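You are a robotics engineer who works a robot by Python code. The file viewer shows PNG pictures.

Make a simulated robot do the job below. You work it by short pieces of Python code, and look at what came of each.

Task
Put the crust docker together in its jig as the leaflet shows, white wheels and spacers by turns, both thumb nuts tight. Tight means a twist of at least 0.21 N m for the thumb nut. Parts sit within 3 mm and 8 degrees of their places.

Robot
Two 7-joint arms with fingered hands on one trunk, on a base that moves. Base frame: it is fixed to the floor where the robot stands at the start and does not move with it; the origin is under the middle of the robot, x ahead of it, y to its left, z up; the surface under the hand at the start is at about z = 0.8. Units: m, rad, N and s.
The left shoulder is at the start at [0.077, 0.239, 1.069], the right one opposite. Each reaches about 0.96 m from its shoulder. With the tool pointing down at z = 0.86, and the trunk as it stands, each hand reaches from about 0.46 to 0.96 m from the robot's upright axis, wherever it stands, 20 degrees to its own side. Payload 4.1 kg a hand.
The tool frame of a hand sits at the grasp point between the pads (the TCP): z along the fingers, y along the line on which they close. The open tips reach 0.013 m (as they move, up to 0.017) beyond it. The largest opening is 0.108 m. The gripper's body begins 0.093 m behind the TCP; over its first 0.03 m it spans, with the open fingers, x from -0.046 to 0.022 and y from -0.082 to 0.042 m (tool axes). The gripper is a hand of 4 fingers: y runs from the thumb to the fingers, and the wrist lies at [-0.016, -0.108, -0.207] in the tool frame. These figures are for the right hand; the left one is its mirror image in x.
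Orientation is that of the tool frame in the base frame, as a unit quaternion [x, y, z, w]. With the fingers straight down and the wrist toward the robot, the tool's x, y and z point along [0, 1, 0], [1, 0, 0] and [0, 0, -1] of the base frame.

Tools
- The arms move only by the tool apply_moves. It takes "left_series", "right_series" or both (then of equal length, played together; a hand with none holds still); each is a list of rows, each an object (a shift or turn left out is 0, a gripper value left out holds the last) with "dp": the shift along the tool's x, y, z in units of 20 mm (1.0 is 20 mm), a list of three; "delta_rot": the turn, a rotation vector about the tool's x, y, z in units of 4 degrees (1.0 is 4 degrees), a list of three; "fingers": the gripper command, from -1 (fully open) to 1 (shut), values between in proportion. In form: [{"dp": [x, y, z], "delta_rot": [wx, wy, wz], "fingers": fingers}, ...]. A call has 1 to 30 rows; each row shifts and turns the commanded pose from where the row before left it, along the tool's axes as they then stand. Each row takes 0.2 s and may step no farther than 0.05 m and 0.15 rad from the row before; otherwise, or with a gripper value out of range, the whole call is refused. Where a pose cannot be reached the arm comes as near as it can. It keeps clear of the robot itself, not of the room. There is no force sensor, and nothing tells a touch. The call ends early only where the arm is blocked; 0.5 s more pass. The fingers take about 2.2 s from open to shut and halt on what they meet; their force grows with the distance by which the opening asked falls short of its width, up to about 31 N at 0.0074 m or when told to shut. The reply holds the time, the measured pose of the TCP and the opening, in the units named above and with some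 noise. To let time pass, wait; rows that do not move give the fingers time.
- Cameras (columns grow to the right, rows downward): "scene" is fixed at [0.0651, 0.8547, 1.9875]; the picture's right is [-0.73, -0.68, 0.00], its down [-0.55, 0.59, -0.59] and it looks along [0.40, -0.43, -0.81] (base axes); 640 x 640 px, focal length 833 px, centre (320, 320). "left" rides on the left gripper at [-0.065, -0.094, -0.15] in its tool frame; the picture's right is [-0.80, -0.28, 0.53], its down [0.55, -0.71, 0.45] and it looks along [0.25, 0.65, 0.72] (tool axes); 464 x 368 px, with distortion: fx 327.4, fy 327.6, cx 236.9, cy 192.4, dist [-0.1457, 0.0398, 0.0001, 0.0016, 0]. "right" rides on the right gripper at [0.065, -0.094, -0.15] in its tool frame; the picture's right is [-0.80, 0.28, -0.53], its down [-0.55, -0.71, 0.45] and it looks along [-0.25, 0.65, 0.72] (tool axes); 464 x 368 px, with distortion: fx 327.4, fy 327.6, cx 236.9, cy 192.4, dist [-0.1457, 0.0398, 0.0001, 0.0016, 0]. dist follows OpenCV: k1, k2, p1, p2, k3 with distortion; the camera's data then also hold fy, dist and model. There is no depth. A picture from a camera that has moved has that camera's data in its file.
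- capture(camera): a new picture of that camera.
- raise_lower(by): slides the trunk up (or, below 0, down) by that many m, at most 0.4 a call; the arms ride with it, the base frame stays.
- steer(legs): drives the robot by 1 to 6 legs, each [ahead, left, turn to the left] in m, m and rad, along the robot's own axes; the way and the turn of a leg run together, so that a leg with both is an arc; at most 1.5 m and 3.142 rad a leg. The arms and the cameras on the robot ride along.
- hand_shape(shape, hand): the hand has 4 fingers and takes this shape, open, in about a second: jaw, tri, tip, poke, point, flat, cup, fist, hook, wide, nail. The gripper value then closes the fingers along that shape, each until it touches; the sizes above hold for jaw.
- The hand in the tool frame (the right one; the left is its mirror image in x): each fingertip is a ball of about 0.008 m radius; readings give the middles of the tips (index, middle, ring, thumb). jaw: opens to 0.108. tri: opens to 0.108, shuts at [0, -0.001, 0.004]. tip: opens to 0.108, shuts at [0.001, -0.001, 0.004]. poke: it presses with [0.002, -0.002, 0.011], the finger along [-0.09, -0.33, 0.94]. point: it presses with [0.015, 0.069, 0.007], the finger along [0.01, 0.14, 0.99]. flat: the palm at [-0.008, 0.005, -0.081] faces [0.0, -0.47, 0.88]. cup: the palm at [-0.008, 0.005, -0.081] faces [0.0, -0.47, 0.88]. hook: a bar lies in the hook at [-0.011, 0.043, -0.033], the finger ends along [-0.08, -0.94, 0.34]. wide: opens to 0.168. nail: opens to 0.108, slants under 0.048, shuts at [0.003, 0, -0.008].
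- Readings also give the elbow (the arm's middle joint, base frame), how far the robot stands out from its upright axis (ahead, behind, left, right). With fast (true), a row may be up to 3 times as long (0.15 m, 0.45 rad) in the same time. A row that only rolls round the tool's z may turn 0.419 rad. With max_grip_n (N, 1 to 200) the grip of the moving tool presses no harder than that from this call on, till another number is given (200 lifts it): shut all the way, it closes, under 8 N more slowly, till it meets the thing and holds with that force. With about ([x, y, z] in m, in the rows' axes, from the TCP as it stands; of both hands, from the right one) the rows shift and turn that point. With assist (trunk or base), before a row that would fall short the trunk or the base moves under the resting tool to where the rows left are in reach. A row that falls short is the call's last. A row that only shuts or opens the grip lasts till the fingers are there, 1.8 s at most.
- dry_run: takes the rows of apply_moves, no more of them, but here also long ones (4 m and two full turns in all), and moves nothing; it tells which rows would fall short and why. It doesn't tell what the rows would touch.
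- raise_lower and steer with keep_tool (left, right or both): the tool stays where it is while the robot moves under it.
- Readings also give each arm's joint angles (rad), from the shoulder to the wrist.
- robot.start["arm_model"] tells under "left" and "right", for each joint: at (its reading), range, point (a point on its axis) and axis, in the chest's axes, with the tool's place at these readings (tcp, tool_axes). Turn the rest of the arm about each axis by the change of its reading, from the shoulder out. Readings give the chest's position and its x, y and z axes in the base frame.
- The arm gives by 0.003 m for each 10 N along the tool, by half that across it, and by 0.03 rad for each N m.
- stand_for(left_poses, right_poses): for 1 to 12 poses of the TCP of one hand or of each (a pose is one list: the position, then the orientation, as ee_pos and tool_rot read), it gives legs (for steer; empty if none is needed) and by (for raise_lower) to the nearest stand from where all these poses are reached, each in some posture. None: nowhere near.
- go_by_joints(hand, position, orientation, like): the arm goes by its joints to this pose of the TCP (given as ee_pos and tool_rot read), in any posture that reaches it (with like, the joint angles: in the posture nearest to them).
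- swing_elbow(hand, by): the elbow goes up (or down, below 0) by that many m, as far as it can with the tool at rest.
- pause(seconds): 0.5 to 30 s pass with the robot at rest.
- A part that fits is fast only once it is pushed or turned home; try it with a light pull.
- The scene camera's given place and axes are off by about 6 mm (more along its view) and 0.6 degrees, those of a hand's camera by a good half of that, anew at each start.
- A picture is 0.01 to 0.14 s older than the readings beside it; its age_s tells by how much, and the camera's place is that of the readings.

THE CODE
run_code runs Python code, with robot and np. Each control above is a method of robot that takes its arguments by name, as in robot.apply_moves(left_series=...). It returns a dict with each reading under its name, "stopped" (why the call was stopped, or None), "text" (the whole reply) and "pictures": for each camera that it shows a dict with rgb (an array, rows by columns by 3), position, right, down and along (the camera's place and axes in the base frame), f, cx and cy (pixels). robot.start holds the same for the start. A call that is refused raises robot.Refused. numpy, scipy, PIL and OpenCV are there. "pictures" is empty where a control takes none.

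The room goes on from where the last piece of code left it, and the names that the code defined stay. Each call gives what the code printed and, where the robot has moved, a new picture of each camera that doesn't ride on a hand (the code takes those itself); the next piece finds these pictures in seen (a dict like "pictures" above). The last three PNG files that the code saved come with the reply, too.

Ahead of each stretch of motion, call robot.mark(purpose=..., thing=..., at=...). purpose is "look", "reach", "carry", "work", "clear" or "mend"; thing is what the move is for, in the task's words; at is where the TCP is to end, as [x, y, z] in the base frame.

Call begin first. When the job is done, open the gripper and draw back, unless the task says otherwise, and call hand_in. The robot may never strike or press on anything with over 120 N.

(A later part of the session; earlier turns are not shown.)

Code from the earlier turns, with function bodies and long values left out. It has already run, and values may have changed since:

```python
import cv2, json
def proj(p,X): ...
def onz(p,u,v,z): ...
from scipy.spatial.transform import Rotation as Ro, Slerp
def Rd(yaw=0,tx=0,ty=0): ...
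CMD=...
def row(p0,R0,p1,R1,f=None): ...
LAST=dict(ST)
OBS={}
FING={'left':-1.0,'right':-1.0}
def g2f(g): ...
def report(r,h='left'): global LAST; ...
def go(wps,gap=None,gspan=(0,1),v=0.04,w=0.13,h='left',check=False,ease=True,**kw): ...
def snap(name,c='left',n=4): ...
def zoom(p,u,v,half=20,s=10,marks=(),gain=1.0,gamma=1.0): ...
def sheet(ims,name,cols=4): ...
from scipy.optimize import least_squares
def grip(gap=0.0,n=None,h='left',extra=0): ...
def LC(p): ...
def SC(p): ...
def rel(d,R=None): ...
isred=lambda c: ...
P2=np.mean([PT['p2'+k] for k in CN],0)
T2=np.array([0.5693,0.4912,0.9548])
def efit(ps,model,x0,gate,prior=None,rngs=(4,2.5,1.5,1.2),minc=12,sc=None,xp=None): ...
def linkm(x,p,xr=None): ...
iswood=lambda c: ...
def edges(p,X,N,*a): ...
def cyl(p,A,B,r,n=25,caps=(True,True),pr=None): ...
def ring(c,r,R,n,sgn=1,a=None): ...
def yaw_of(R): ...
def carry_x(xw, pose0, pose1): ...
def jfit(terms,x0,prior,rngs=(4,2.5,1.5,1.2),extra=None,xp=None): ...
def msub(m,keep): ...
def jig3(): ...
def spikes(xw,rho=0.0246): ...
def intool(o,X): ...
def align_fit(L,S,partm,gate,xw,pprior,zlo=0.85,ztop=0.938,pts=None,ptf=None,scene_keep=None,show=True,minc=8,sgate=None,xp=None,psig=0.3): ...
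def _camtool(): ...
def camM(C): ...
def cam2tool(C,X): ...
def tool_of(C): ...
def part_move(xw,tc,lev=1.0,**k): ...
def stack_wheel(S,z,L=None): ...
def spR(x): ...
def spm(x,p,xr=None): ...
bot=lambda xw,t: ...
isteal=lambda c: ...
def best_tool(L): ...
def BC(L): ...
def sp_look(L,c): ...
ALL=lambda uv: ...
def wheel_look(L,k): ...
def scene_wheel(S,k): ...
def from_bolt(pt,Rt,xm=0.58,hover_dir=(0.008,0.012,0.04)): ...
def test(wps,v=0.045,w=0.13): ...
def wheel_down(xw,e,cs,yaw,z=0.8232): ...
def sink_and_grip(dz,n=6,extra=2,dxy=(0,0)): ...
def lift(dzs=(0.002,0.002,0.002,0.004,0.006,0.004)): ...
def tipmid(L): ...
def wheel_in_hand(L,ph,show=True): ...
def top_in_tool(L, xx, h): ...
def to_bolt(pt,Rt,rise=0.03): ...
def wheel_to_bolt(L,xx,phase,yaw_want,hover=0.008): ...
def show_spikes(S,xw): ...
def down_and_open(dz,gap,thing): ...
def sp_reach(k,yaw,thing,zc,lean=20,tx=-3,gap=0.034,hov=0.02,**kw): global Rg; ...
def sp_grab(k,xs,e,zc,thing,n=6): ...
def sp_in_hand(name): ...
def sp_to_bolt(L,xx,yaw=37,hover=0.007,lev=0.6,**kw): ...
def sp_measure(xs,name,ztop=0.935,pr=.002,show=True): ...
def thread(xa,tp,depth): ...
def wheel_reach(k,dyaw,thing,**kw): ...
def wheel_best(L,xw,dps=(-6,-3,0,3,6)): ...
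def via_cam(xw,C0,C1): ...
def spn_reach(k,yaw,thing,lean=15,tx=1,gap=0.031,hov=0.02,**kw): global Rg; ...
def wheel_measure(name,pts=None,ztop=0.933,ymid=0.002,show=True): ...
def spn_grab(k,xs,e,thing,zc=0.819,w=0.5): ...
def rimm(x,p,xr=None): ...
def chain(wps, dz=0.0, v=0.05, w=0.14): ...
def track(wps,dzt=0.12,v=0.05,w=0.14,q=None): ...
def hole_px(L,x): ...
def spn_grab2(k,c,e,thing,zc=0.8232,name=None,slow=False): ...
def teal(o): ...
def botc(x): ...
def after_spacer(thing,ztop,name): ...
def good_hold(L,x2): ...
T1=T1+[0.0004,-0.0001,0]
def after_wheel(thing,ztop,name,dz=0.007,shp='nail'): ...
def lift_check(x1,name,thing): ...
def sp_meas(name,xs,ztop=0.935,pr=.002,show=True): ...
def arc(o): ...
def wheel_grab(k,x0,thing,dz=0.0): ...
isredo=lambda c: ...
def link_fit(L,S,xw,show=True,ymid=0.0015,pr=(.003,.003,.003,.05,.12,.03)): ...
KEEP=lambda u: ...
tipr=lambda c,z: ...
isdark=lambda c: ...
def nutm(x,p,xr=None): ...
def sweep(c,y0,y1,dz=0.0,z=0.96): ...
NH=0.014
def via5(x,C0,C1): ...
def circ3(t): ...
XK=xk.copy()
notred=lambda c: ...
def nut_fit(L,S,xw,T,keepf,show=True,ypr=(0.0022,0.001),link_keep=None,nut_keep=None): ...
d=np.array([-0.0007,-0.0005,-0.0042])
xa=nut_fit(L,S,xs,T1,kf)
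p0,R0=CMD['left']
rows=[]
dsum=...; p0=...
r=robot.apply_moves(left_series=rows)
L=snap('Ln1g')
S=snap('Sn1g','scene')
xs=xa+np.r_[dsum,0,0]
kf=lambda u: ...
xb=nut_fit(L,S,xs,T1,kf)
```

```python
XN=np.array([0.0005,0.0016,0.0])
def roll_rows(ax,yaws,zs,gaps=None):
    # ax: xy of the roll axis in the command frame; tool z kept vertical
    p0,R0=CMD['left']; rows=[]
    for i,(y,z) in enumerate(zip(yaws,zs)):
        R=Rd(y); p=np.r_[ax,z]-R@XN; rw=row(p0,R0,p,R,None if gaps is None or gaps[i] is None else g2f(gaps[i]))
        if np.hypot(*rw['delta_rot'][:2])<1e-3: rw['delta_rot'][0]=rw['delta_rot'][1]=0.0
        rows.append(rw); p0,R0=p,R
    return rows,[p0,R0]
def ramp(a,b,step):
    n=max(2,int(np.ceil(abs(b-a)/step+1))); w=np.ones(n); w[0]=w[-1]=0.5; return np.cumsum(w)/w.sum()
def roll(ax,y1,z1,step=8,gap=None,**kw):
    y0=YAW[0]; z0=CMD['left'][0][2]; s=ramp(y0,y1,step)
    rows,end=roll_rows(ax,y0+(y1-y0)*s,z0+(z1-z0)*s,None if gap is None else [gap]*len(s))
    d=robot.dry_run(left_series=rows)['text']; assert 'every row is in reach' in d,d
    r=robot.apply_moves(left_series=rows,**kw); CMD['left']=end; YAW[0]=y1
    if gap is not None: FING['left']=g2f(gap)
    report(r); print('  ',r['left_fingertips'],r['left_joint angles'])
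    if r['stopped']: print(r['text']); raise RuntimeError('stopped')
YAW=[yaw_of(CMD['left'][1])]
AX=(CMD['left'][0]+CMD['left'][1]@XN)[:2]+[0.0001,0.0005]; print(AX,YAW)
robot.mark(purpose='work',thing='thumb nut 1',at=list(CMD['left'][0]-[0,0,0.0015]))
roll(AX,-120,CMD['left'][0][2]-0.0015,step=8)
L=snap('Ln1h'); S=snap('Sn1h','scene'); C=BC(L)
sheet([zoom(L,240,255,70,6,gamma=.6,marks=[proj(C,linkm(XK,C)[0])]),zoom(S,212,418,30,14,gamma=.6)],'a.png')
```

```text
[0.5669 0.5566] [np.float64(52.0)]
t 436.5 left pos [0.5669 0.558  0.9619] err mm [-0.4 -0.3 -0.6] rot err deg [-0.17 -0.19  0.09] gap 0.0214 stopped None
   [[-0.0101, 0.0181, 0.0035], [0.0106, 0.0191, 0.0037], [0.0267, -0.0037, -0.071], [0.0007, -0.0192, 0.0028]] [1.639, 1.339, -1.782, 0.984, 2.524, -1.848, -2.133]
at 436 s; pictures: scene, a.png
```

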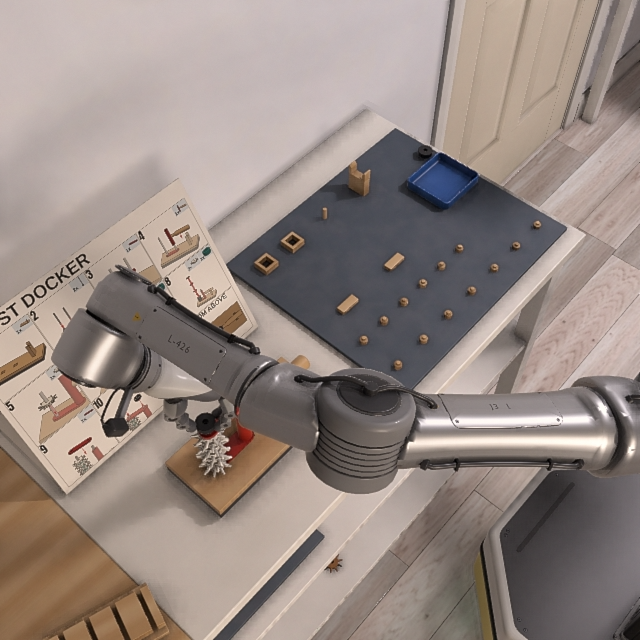

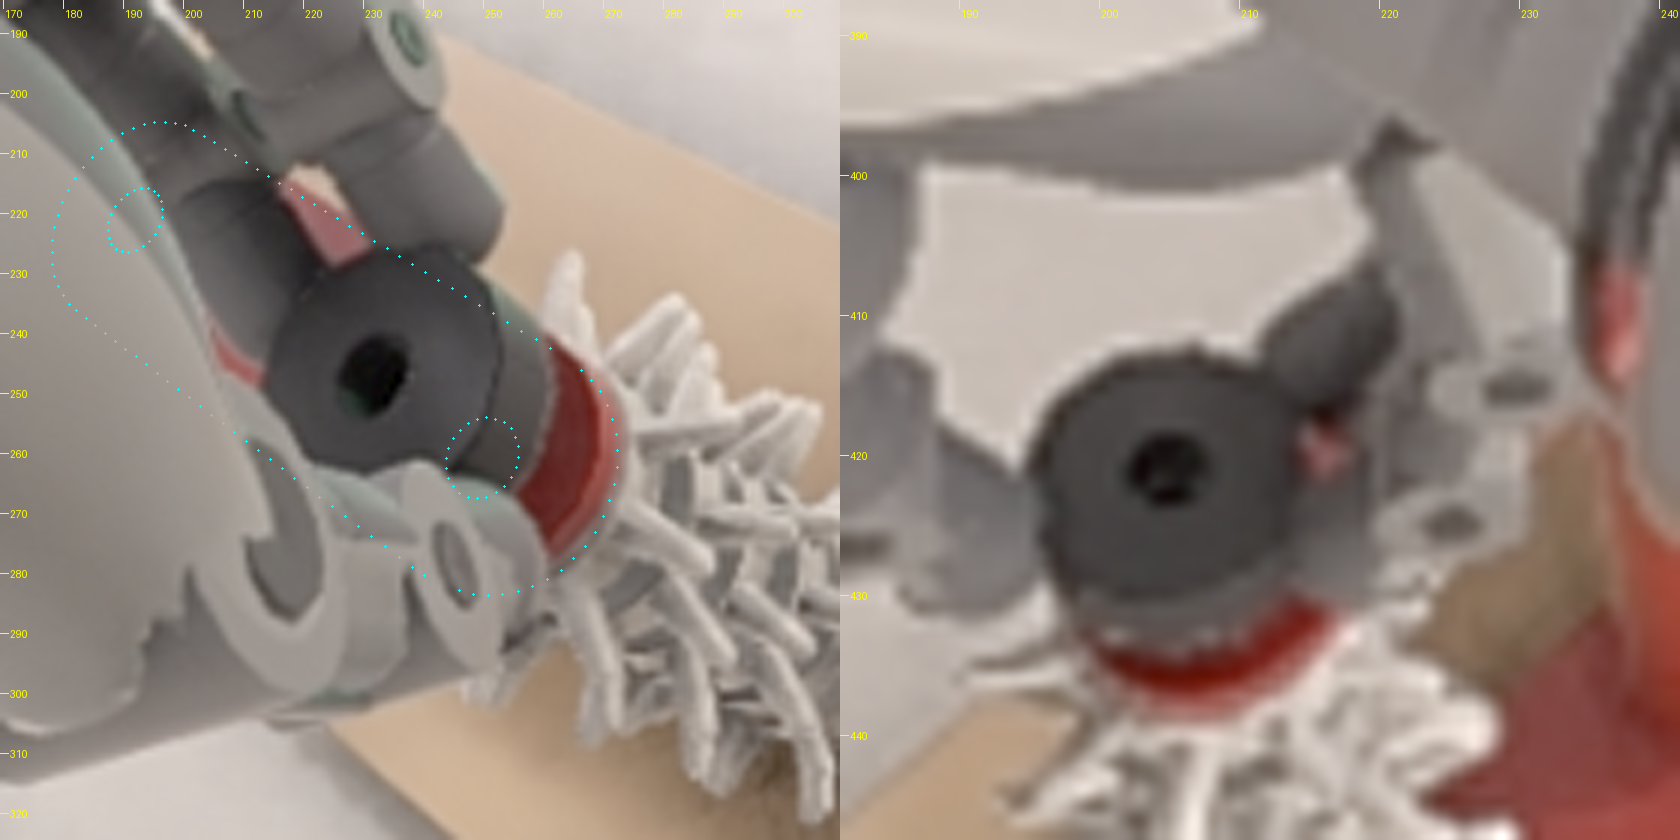

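```python
def nut_scene(S,T,z0,show=False):
    D=SC(S); edges.inner=True
    x=efit([D],nutm,np.r_[T[:2],z0,0,0],notred,prior=[.0004,.0004,.01,1e-4,1e-4],rngs=(2.5,1.5,1.2,1.2),minc=8)
    print('scene nut',x[:3],'top-tip',((x[:3]-T)*1e3).round(1),efit.rms,efit.n,'px',proj(D,x[:3]).round(2)); return x
xn=nut_scene(S,T1,0.963)
kf=lambda u:np.ones(len(u),bool)
xb=nut_fit(L,S,np.r_[T1[:2],0.963,0,0],T1,kf); print(proj(nut_fit.C,xb[:3]))
print(proj(SC(S),T1),proj(SC(S),T1+[0,0,0.01]))
```

```text
scene nut [0.5687 0.5568 0.96  ] top-tip [0.  0.5 5.2] 0.19 [61] px [204.86 421.05]
nut [0.5674 0.5575 0.9629] [-0.1 -0.3] cam [ 1.7 -0.8 -2. ] [-0.67 -0.46 -0.01] link [ 0.  -0.5] [39, 10, 58, 0, 61] [0.28, 0.22, 0.15, None, 0.2] in tool [-0.1 -0.1 -3.1]
  top-tip [-1.3  1.2  8.1] bottom-tip [-1.2  1.2 -5.9] sd [0.36 0.3  0.71]
[231.5015 247.2044]
[205.5542 422.631 ] [204.7292 419.1871]
at 436 s; pictures: a.png
```

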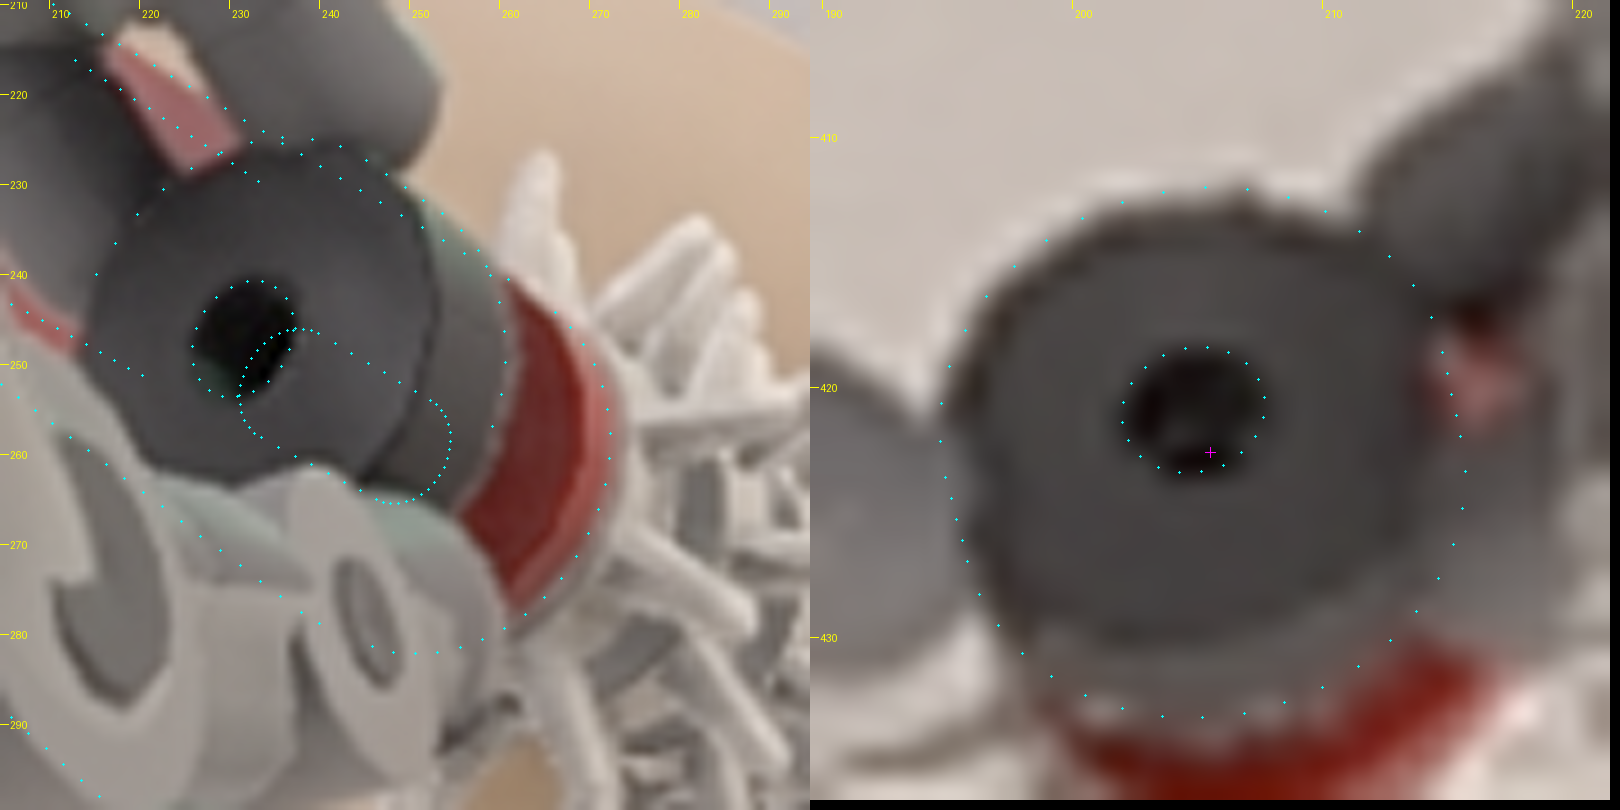

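```python
XN=np.array([-0.0004,0.0014,0.0]); AX=np.array([0.5676,0.5562])
grip(0.039,n=30,extra=1)
L=snap('Ln1i'); S=snap('Sn1i','scene',n=6); xn=nut_scene(S,T1,0.961); C=BC(L); D=SC(S)
xk=efit([C],nutm,xn,notred,prior=[.003,.003,1e-6,1e-4,1e-4],rngs=(3,2,1.2),minc=6); print(xk[:3],proj(C,xk[:3]))
sheet([zoom(L,240,255,50,8,gamma=.6,marks=[proj(C,nutm(xk,C)[0])]),zoom(S,206,422,20,20,gamma=.6,marks=[proj(D,nutm(xn,D)[0])])],'a.png')
```

```text
t 438.0 left pos [0.5668 0.5581 0.962 ] err mm [-0.5 -0.2 -0.5] rot err deg [-0.17 -0.19  0.09] gap 0.0385 stopped None
  tips [[-0.0094, 0.027, 0.0043], [0.0102, 0.0277, 0.0042], [0.027, -0.0087, -0.0598], [0.0019, -0.0286, 0.0032]]
scene nut [0.5687 0.5563 0.9578] top-tip [-0.  0.  3.] 0.26 [61] px [205.29 421.61]
[0.5671 0.5542 0.9578] [233.381  248.7021]
at 438 s; pictures: scene, a.png
```

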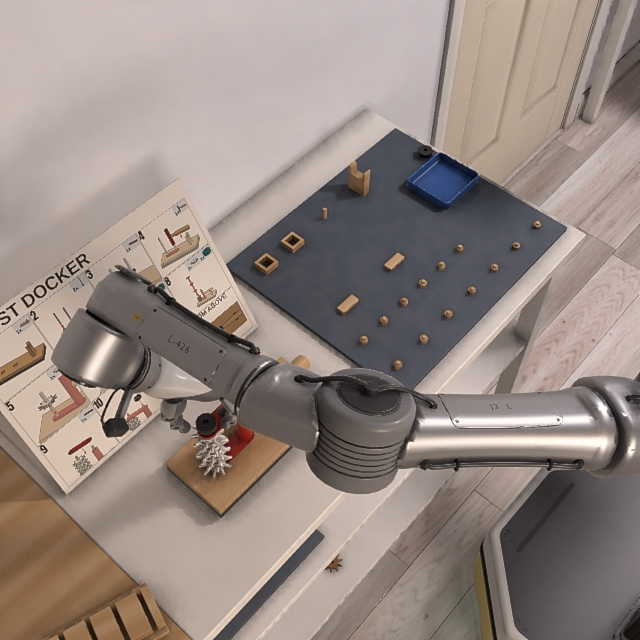

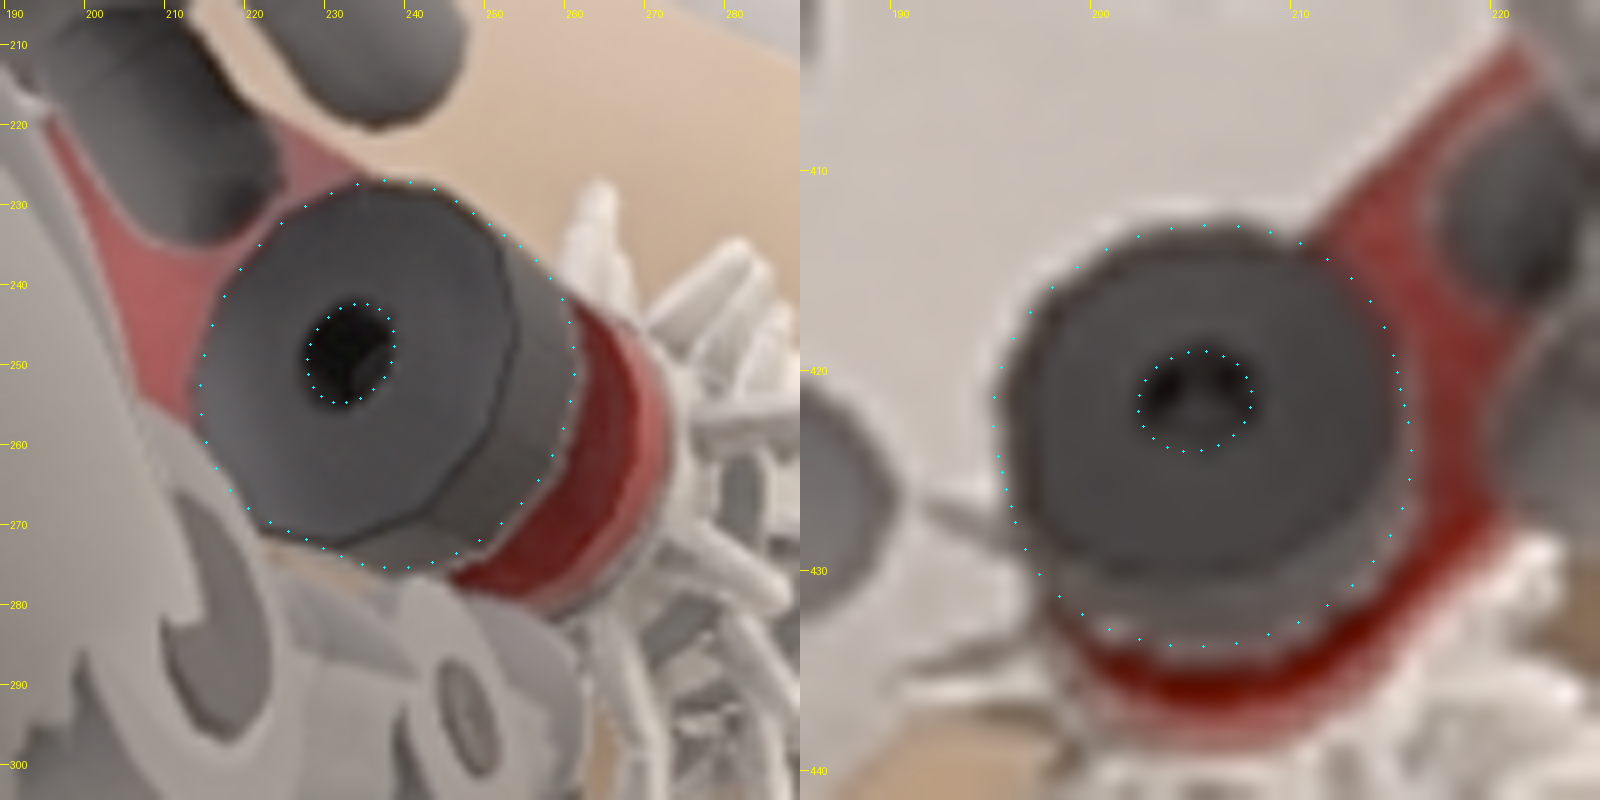

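```python
robot.mark(purpose='work',thing='thumb nut 1',at=[0.5676,0.5562,0.959])
roll(AX,110,0.9592,step=15)
L=snap('Ln1j'); S=snap('Sn1j','scene'); C=BC(L)
xk=efit([C],nutm,np.r_[T1[:2],0.960,0,0],notred,prior=[.003,.003,1e-6,1e-4,1e-4],rngs=(4,3,2,1.2),minc=6); print(xk[:3],proj(C,xk[:3]),(cam2tool(C,xk[:3])*1e3).round(1))
sheet([zoom(L,245,255,60,7,gamma=.6,marks=[proj(C,nutm(xk,C)[0]),proj(C,linkm(XK,C)[0])]),zoom(S,206,422,30,14,gamma=.6)],'a.png')
```

```text
t 441.8 left pos [0.5662 0.5543 0.959 ] err mm [-1.5 -0.4 -0.2] rot err deg [-0.05 -0.36  0.28] gap 0.0385 stopped None
   [[-0.0094, 0.027, 0.0043], [0.0102, 0.0277, 0.0042], [0.027, -0.0087, -0.0598], [0.0019, -0.0286, 0.0032]] [1.911, 1.447, -2.098, 1.84, 1.527, -1.677, 2.55]
[0.5667 0.5563 0.96  ] [233.3002 245.147 ] [-0.8  1.8 -1.1]
at 442 s; pictures: scene, a.png
```

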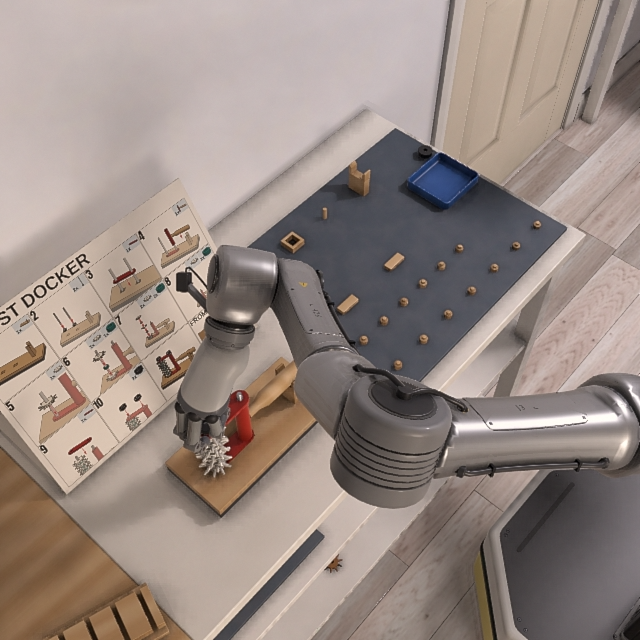

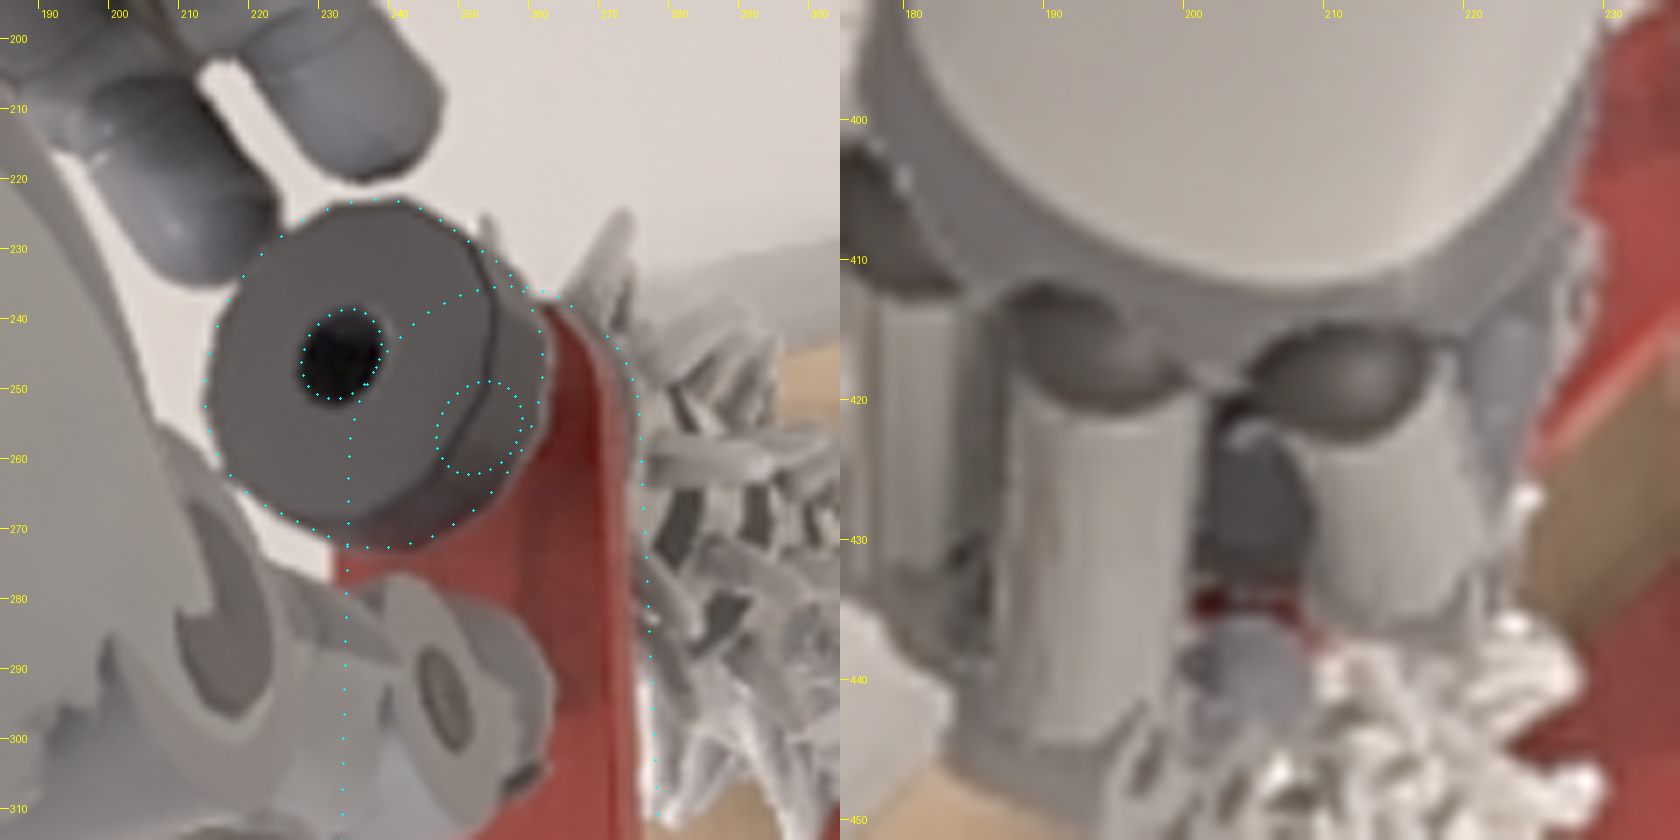

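```python
def close(n,extra=0):
    r=robot.apply_moves(left_series=[{'fingers':g2f(0.010)}]+[{}]*extra,max_grip_n=n); FING['left']=g2f(0.010); report(r); print('  ',r['left_fingertips'])
def nut_px(L,z,T=T1):
    C=BC(L); edges.inner=True
    x=efit([C],nutm,np.r_[T[:2],z,0,0],notred,prior=[.003,.003,1e-6,1e-4,1e-4],rngs=(4,3,2,1.2),minc=6); u=proj(C,x[:3]); print('  hand px',u.round(2),efit.rms,efit.n); return x
close(12); La=snap('Ln1k'); xk0=nut_px(La,0.960)
roll(AX,-120,0.9572,step=10)
L=snap('Ln1l'); S=snap('Sn1l','scene',n=6); xn=nut_scene(S,T1,0.957); xk=nut_px(L,0.958); C=BC(L); D=SC(S)
sheet([zoom(La,240,255,45,7,gamma=.5),zoom(L,240,255,45,7,gamma=.5),zoom(S,206,422,21,15,gamma=.6,marks=[proj(D,nutm(xn,D)[0])])],'a.png')
```

```text
t 443.1 left pos [0.5663 0.5543 0.9587] err mm [-1.4 -0.4 -0.5] rot err deg [ 0.04 -0.23 -0.08] gap 0.0239 stopped None
   [[-0.0089, 0.02, 0.0039], [0.0103, 0.0188, 0.0047], [0.0272, -0.0066, -0.0652], [0.0007, -0.0179, 0.003]]
  hand px [233.18 243.86] 0.36 [54]
t 448.5 left pos [0.568  0.5568 0.9588] err mm [-0.6 -0.4  1.6] rot err deg [ 0.05 -0.25 -0.16] gap 0.0218 stopped None
   [[-0.01, 0.0196, 0.0044], [0.0096, 0.0187, 0.0038], [0.0271, -0.0047, -0.0707], [0.0007, -0.0179, 0.003]] [1.639, 1.332, -1.801, 0.988, 2.531, -1.831, -2.145]
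scene nut [0.5687 0.555  0.9545] top-tip [-0.  -1.3 -0.3] 0.29 [66] px [206.26 422.15]
  hand px [233.78 246.97] 0.32 [30]
at 448 s; pictures: scene, a.png
```

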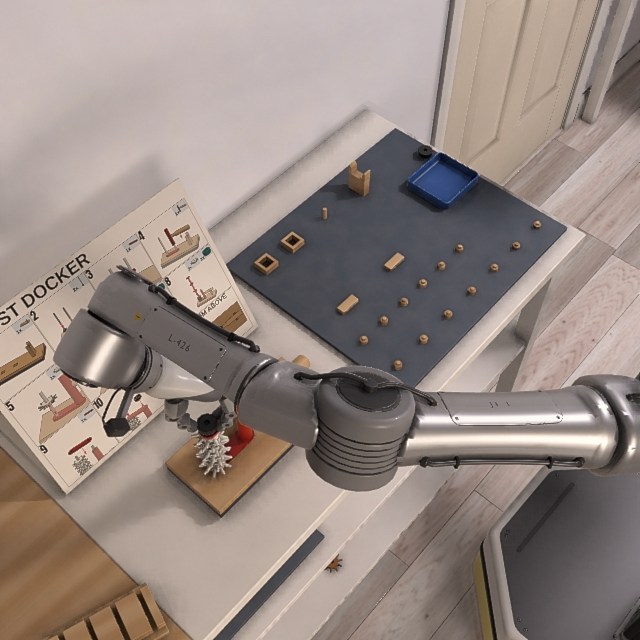

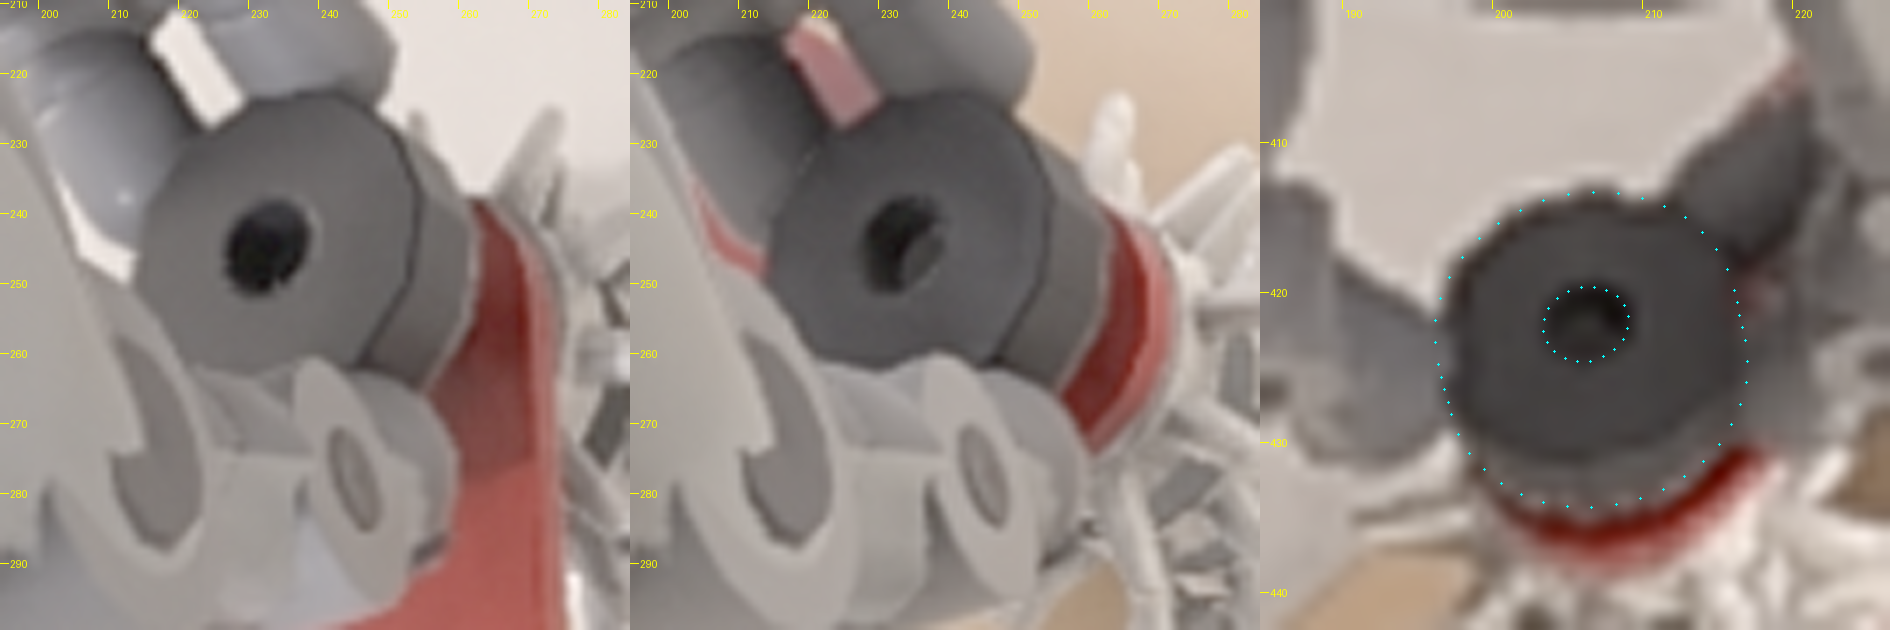

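```python
def release_look(name,z,T=T1):
    grip(0.039,n=30,extra=1)
    L=snap('L'+name); S=snap('S'+name,'scene',n=6); xn=nut_scene(S,T,z); xk=nut_px(L,z,T); C=BC(L); D=SC(S)
    sheet([zoom(L,240,255,45,9,gamma=.5,marks=[proj(C,nutm(xk,C)[0])]),zoom(S,*proj(D,T),20,20,gamma=.6,marks=[proj(D,nutm(xn,D)[0])])],'a.png'); return xn
xn=release_look('n1m',0.957)
for k in ['Ln1i','Ln1m']:
    o=OBS[k]; print(k,o['cmd'][0])
```

```text
t 450.1 left pos [0.5683 0.5574 0.958 ] err mm [-0.3  0.2  0.8] rot err deg [ 0.05 -0.25 -0.13] gap 0.0392 stopped None
  tips [[-0.0091, 0.0269, 0.0037], [0.0092, 0.0273, 0.0043], [0.0269, -0.0081, -0.0598], [0.0013, -0.0289, 0.0023]]
scene nut [0.5686 0.5562 0.9579] top-tip [-0.1 -0.1  3.1] 0.3 [59] px [205.43 421.55]
  hand px [231.83 246.05] 0.4 [58]
Ln1i [0.5673 0.5583 0.9625]
Ln1m [0.5686 0.5572 0.9572]
at 450 s; pictures: scene, a.png
```

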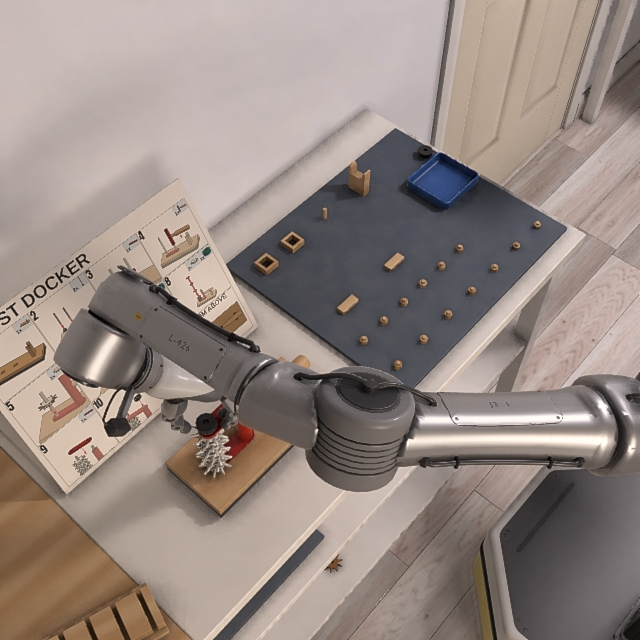

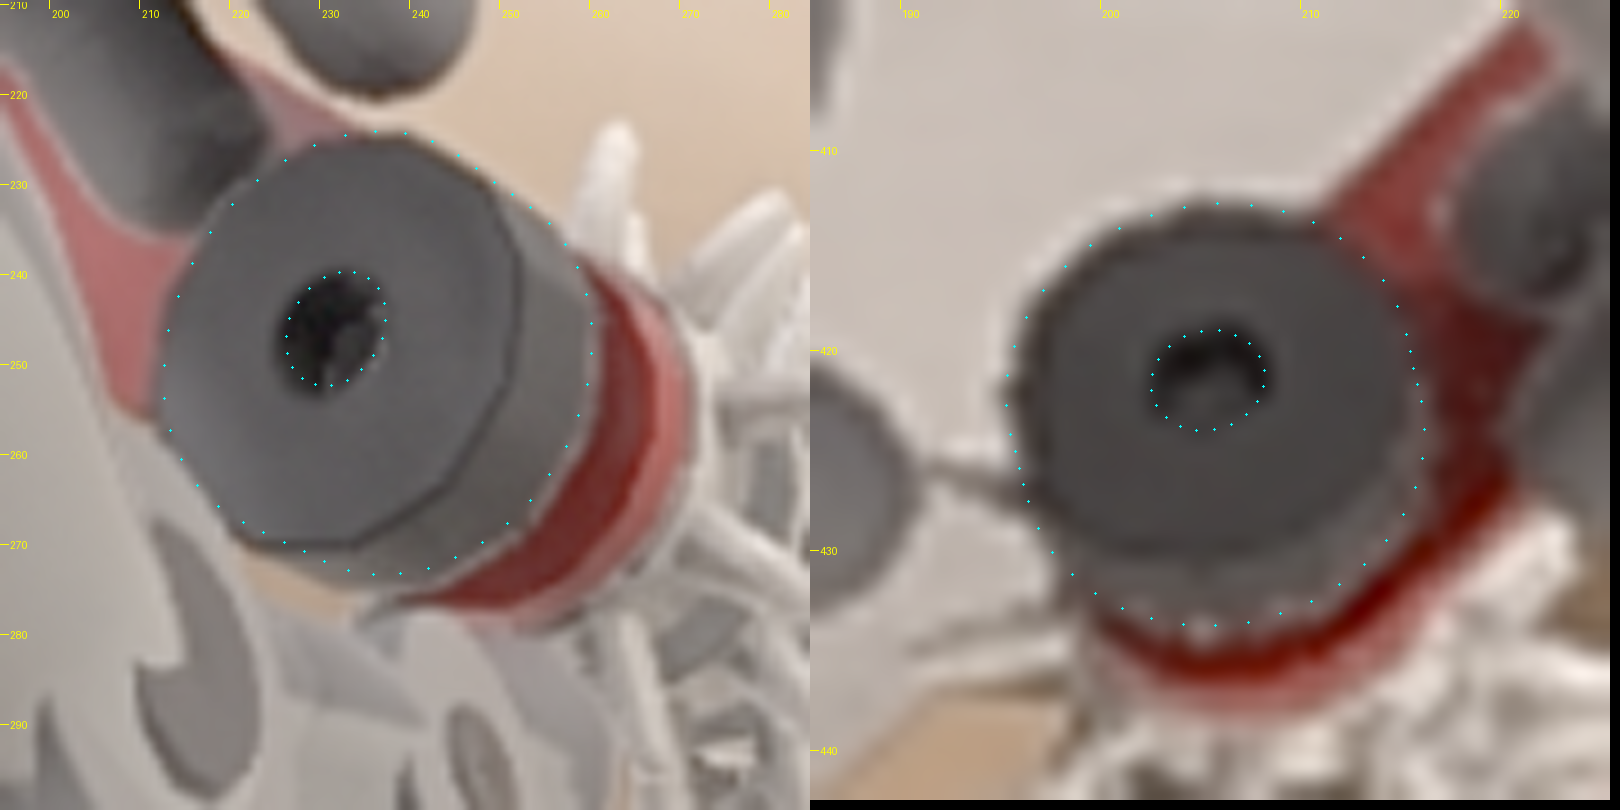

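```python
def holezoom(o,u,half=10,s=38,lo=0,hi=95):
    im=zoom(o,*u,half,s,gain=255/hi,gamma=0.8); return im
ims=[]
for k,u in [('Ln1i',(233.4,248.7)),('Ln1m',(231.6,246.2))]:
    o=OBS[k]; C=BC(o); top=onz(C,*u,0.96); mk=[proj(C,ring(top,0.004,np.eye(3),30)[0])]
    for dpt in(0.004,0.006): mk.append(proj(C,ring(top-[0,0,dpt],0.003,np.eye(3),16)[0]))
    ims.append(zoom(o,*u,10,38,gain=2.2,gamma=.8,marks=mk))
sheet(ims,'a.png')
def rel_fit(L,S,T,z0):
    C=BC(L); D=SC(S); lkeep=np.ones(156,bool); lkeep[48:96]=False
    # nut pose, link shift (xy), hand-camera shift
    def camf(x):
        q=dict(C); q['position']=C['position']+x[5:8]; return q
    nut=lambda x,p:nutm(np.r_[x[:3],0,0],p); lk_=lambda x,p:msub(linkm(XK+np.r_[x[3:5],0,0,0,0,0,0],p),lkeep)
    gr=lambda c:(c[...,0]>1.35*c[...,1])&(c[...,0]>60)
    gr.outer=True
    x=jfit([(camf,nut,notred,6,.4),(camf,lk_,gr,8,.4),(lambda x:D,nut,notred,8,.3),(lambda x:D,lk_,gr,8,.3)],np.r_[T[:2],z0,0,0,0,0,0],[.002,.002,.005,.002,.002,.002,.002,.002],rngs=(3,2,1.5,1.2),extra=lambda x:(x[:2]-T[:2]-x[3:5])/0.0003)
    print('nut-T',((x[:3]-T)*1e3).round(1),'link',(x[3:5]*1e3).round(1),'cam',(x[5:]*1e3).round(1),jfit.n,jfit.rms); return x
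for k in('n1i','n1m'): rel_fit(OBS['L'+k],OBS['S'+k],T1,0.959)
```

```text
nut-T [-1.2  0.9  5.6] link [-0.6  1.4] cam [ 0.4  0.2 -1. ] [61, 23, 63, 30] [0.45, 0.29, 0.31, 0.19]
nut-T [-0.9  0.2  4.9] link [-0.4  0. ] cam [-0.2 -2.4 -3.5] [63, 27, 59, 30] [0.41, 0.39, 0.29, 0.29]
at 450 s; pictures: a.png
```

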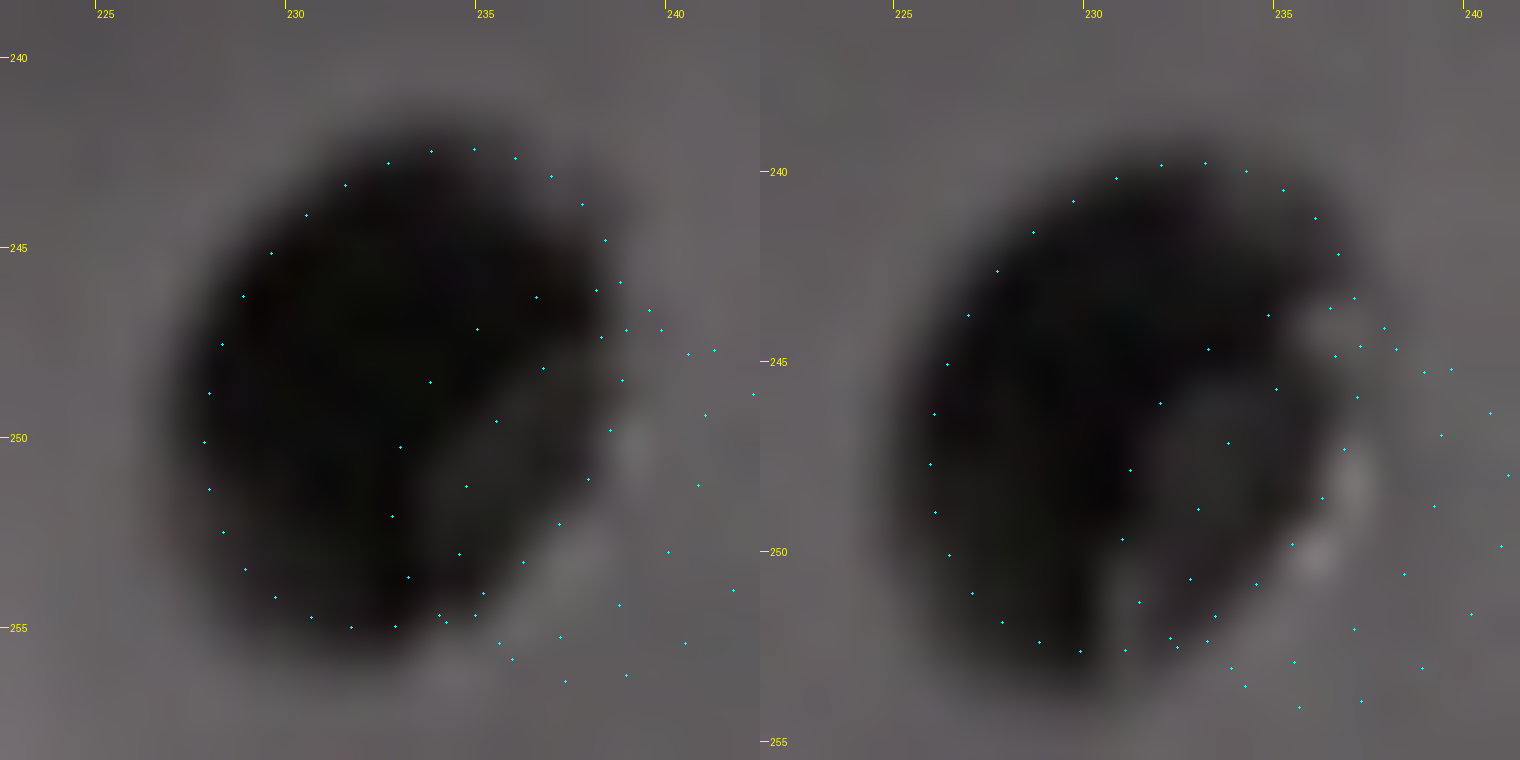

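```python
XN=np.array([-0.0004,0.0021,0.0])
def send(rows,end,y1,n):
    d=robot.dry_run(left_series=rows)['text']; assert 'every row is in reach' in d,d
    r=robot.apply_moves(left_series=rows,max_grip_n=n); CMD['left']=end; YAW[0]=y1; report(r)
    if r['stopped']: print(r['text']); raise RuntimeError('stopped')
    return r
def back(ax,y1,z1,step=16,opened=True):
    y0=YAW[0]; z0=CMD['left'][0][2]; s=ramp(y0,y1,step); rows,end=roll_rows(ax,y0+(y1-y0)*s,z0+(z1-z0)*s)
    if not opened: rows=[{'fingers':g2f(0.039)}]+rows
    FING['left']=g2f(0.039); return send(rows,end,y1,30)
def stroke(ax,y1,n,step=13,zmin=0.9543,pitch=0.00125):
    y0=YAW[0]; z0=CMD['left'][0][2]; z1=max(zmin,z0-pitch*(y0-y1)/360); s=ramp(y0,y1,step); rows,end=roll_rows(ax,y0+(y1-y0)*s,z0+(z1-z0)*s)
    FING['left']=g2f(0.010); return send([{'fingers':g2f(0.010)}]+rows,end,y1,n)
def polym(x,p,xr=None):
    # top face of the 12-sided knob: x = centre xyz, phase
    a=x[3]+np.radians(30)*np.arange(12); X=[];N=[]
    for t in(-0.0022,0,0.0022):
        nn=np.stack([np.cos(a),np.sin(a),0*a],1); X.append(x[:3]+NAF*nn+t*np.cross([0,0,1.],nn)); N.append(nn)
    return np.vstack(X),np.vstack(N)
NAF=0.0140
def hand_turn(La,Lb):
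    # rotation of the hand about the vertical between two pictures, from the background
    ga,gb=[cv2.cvtColor(o['rgb'].astype(np.uint8),cv2.COLOR_RGB2GRAY) for o in(La,Lb)]
    m=np.zeros_like(ga); m[8:-8,290:-8]=255; m[8:150,200:-8]=255
    pa=cv2.goodFeaturesToTrack(ga,150,0.01,6,mask=m); pb,st,_=cv2.calcOpticalFlowPyrLK(ga,gb,pa,None,winSize=(15,15),maxLevel=2)
    pa=pa[st[:,0]==1,0]; pb=pb[st[:,0]==1,0]; C=BC(La); t=La['cmd'][0]
    X=np.array([onz(C,u,v,0.82) for u,v in pa]); ok=np.linalg.norm(X-t,axis=1)<0.6; X=X[ok]; pb=pb[ok]
    def f(x):
        Q=Ro.from_rotvec(x[:3]).as_matrix(); Y=t+(X-t-x[3:])@Q
        return np.r_[(proj(C,Y)-pb).ravel()/0.15,x[:2]/0.002,x[3:]/0.0007]
    s=least_squares(f,np.zeros(6),x_scale=1e-3,loss='soft_l1'); return s.x,len(X),float(np.median(np.abs(s.fun))*0.15)
def cycle(ax,name,z,n=10,T=T1,y0=120,y1=-125,zmin=0.9543):
    back(ax,y0,z); La=snap('L'+name+'0')
    stroke(ax,y1,n,zmin=zmin); Lb=snap('L'+name+'1'); print('  ',LAST['left_fingertips'])
    grip(0.039,n=30); Lc=snap('L'+name); S=snap('S'+name,'scene',n=6)
    xx,k,rms=hand_turn(Lb,Lc); print('  spring-back deg',np.degrees(xx[:3]).round(2),'mm',(xx[3:]*1e3).round(1),k,round(rms,2))
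    x=rel_fit(Lc,S,T,z)
    return [zoom(La,238,252,32,7,gamma=.5),zoom(Lb,238,252,32,7,gamma=.5),zoom(Lc,238,252,32,7,gamma=.5),zoom(S,*proj(SC(S),T),16,14,gamma=.6)]
ims=cycle(AX,'n1p',0.9574)
ims+=cycle(AX,'n1q',0.9566)
sheet(ims,'a.png')
```

```text
t 453.8 left pos [0.5679 0.553  0.957 ] err mm [-0.4 -1.2 -0.4] rot err deg [ 0.14 -0.08  0.02] gap 0.0392 stopped None
t 459.1 left pos [0.5696 0.5575 0.9574] err mm [ 0.5 -0.2  0.9] rot err deg [-0.14 -0.44  0.09] gap 0.0234 stopped None
   [[-0.008, 0.0205, 0.0042], [0.0084, 0.0186, 0.0037], [0.0272, -0.0043, -0.071], [0.0009, -0.0204, 0.0027]]
t 460.6 left pos [0.5694 0.5578 0.9577] err mm [0.3 0.1 1.2] rot err deg [-0.1  -0.33  0.09] gap 0.0384 stopped None
  tips [[-0.0097, 0.0276, 0.0046], [0.0089, 0.0279, 0.0041], [0.0274, -0.008, -0.0602], [0.0013, -0.0273, 0.0031]]
  spring-back deg [ 0.14 -0.07  0.09] mm [-1.1  0.5  0.5] 129 0.18
nut-T [-0.9  0.3  4. ] link [-0.5  0.7] cam [-0.9 -1.7 -2.7] [68, 19, 60, 25] [0.42, 0.34, 0.29, 0.18]
t 464.6 left pos [0.567  0.5534 0.9576] err mm [-1.3 -0.8  1. ] rot err deg [ 0.31 -0.27  0.02] gap 0.0383 stopped None
t 469.9 left pos [0.5685 0.5575 0.9556] err mm [-0.6 -0.2 -0.1] rot err deg [-0.06 -0.58  0.2 ] gap 0.0215 stopped None
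   [[-0.01, 0.018, 0.0051], [0.0101, 0.0174, 0.0048], [0.0273, -0.0044, -0.0714], [0.0011, -0.0196, 0.0029]]
t 471.4 left pos [0.5684 0.5577 0.9559] err mm [-0.7  0.   0.2] rot err deg [ 0.26 -0.32  0.34] gap 0.0393 stopped None
  tips [[-0.0085, 0.0277, 0.0049], [0.0092, 0.0274, 0.0038], [0.0274, -0.0065, -0.0616], [0.0023, -0.0284, 0.0026]]
  spring-back deg [ 0.48  0.21 -0.08] mm [-0.2  0.1  0.9] 130 0.37
nut-T [-0.6  0.3  2.8] link [-0.5  0.5] cam [ 0.1 -2.4 -3. ] [64, 24, 63, 24] [0.34, 0.26, 0.3, 0.25]
at 471 s; pictures: scene, a.png
```

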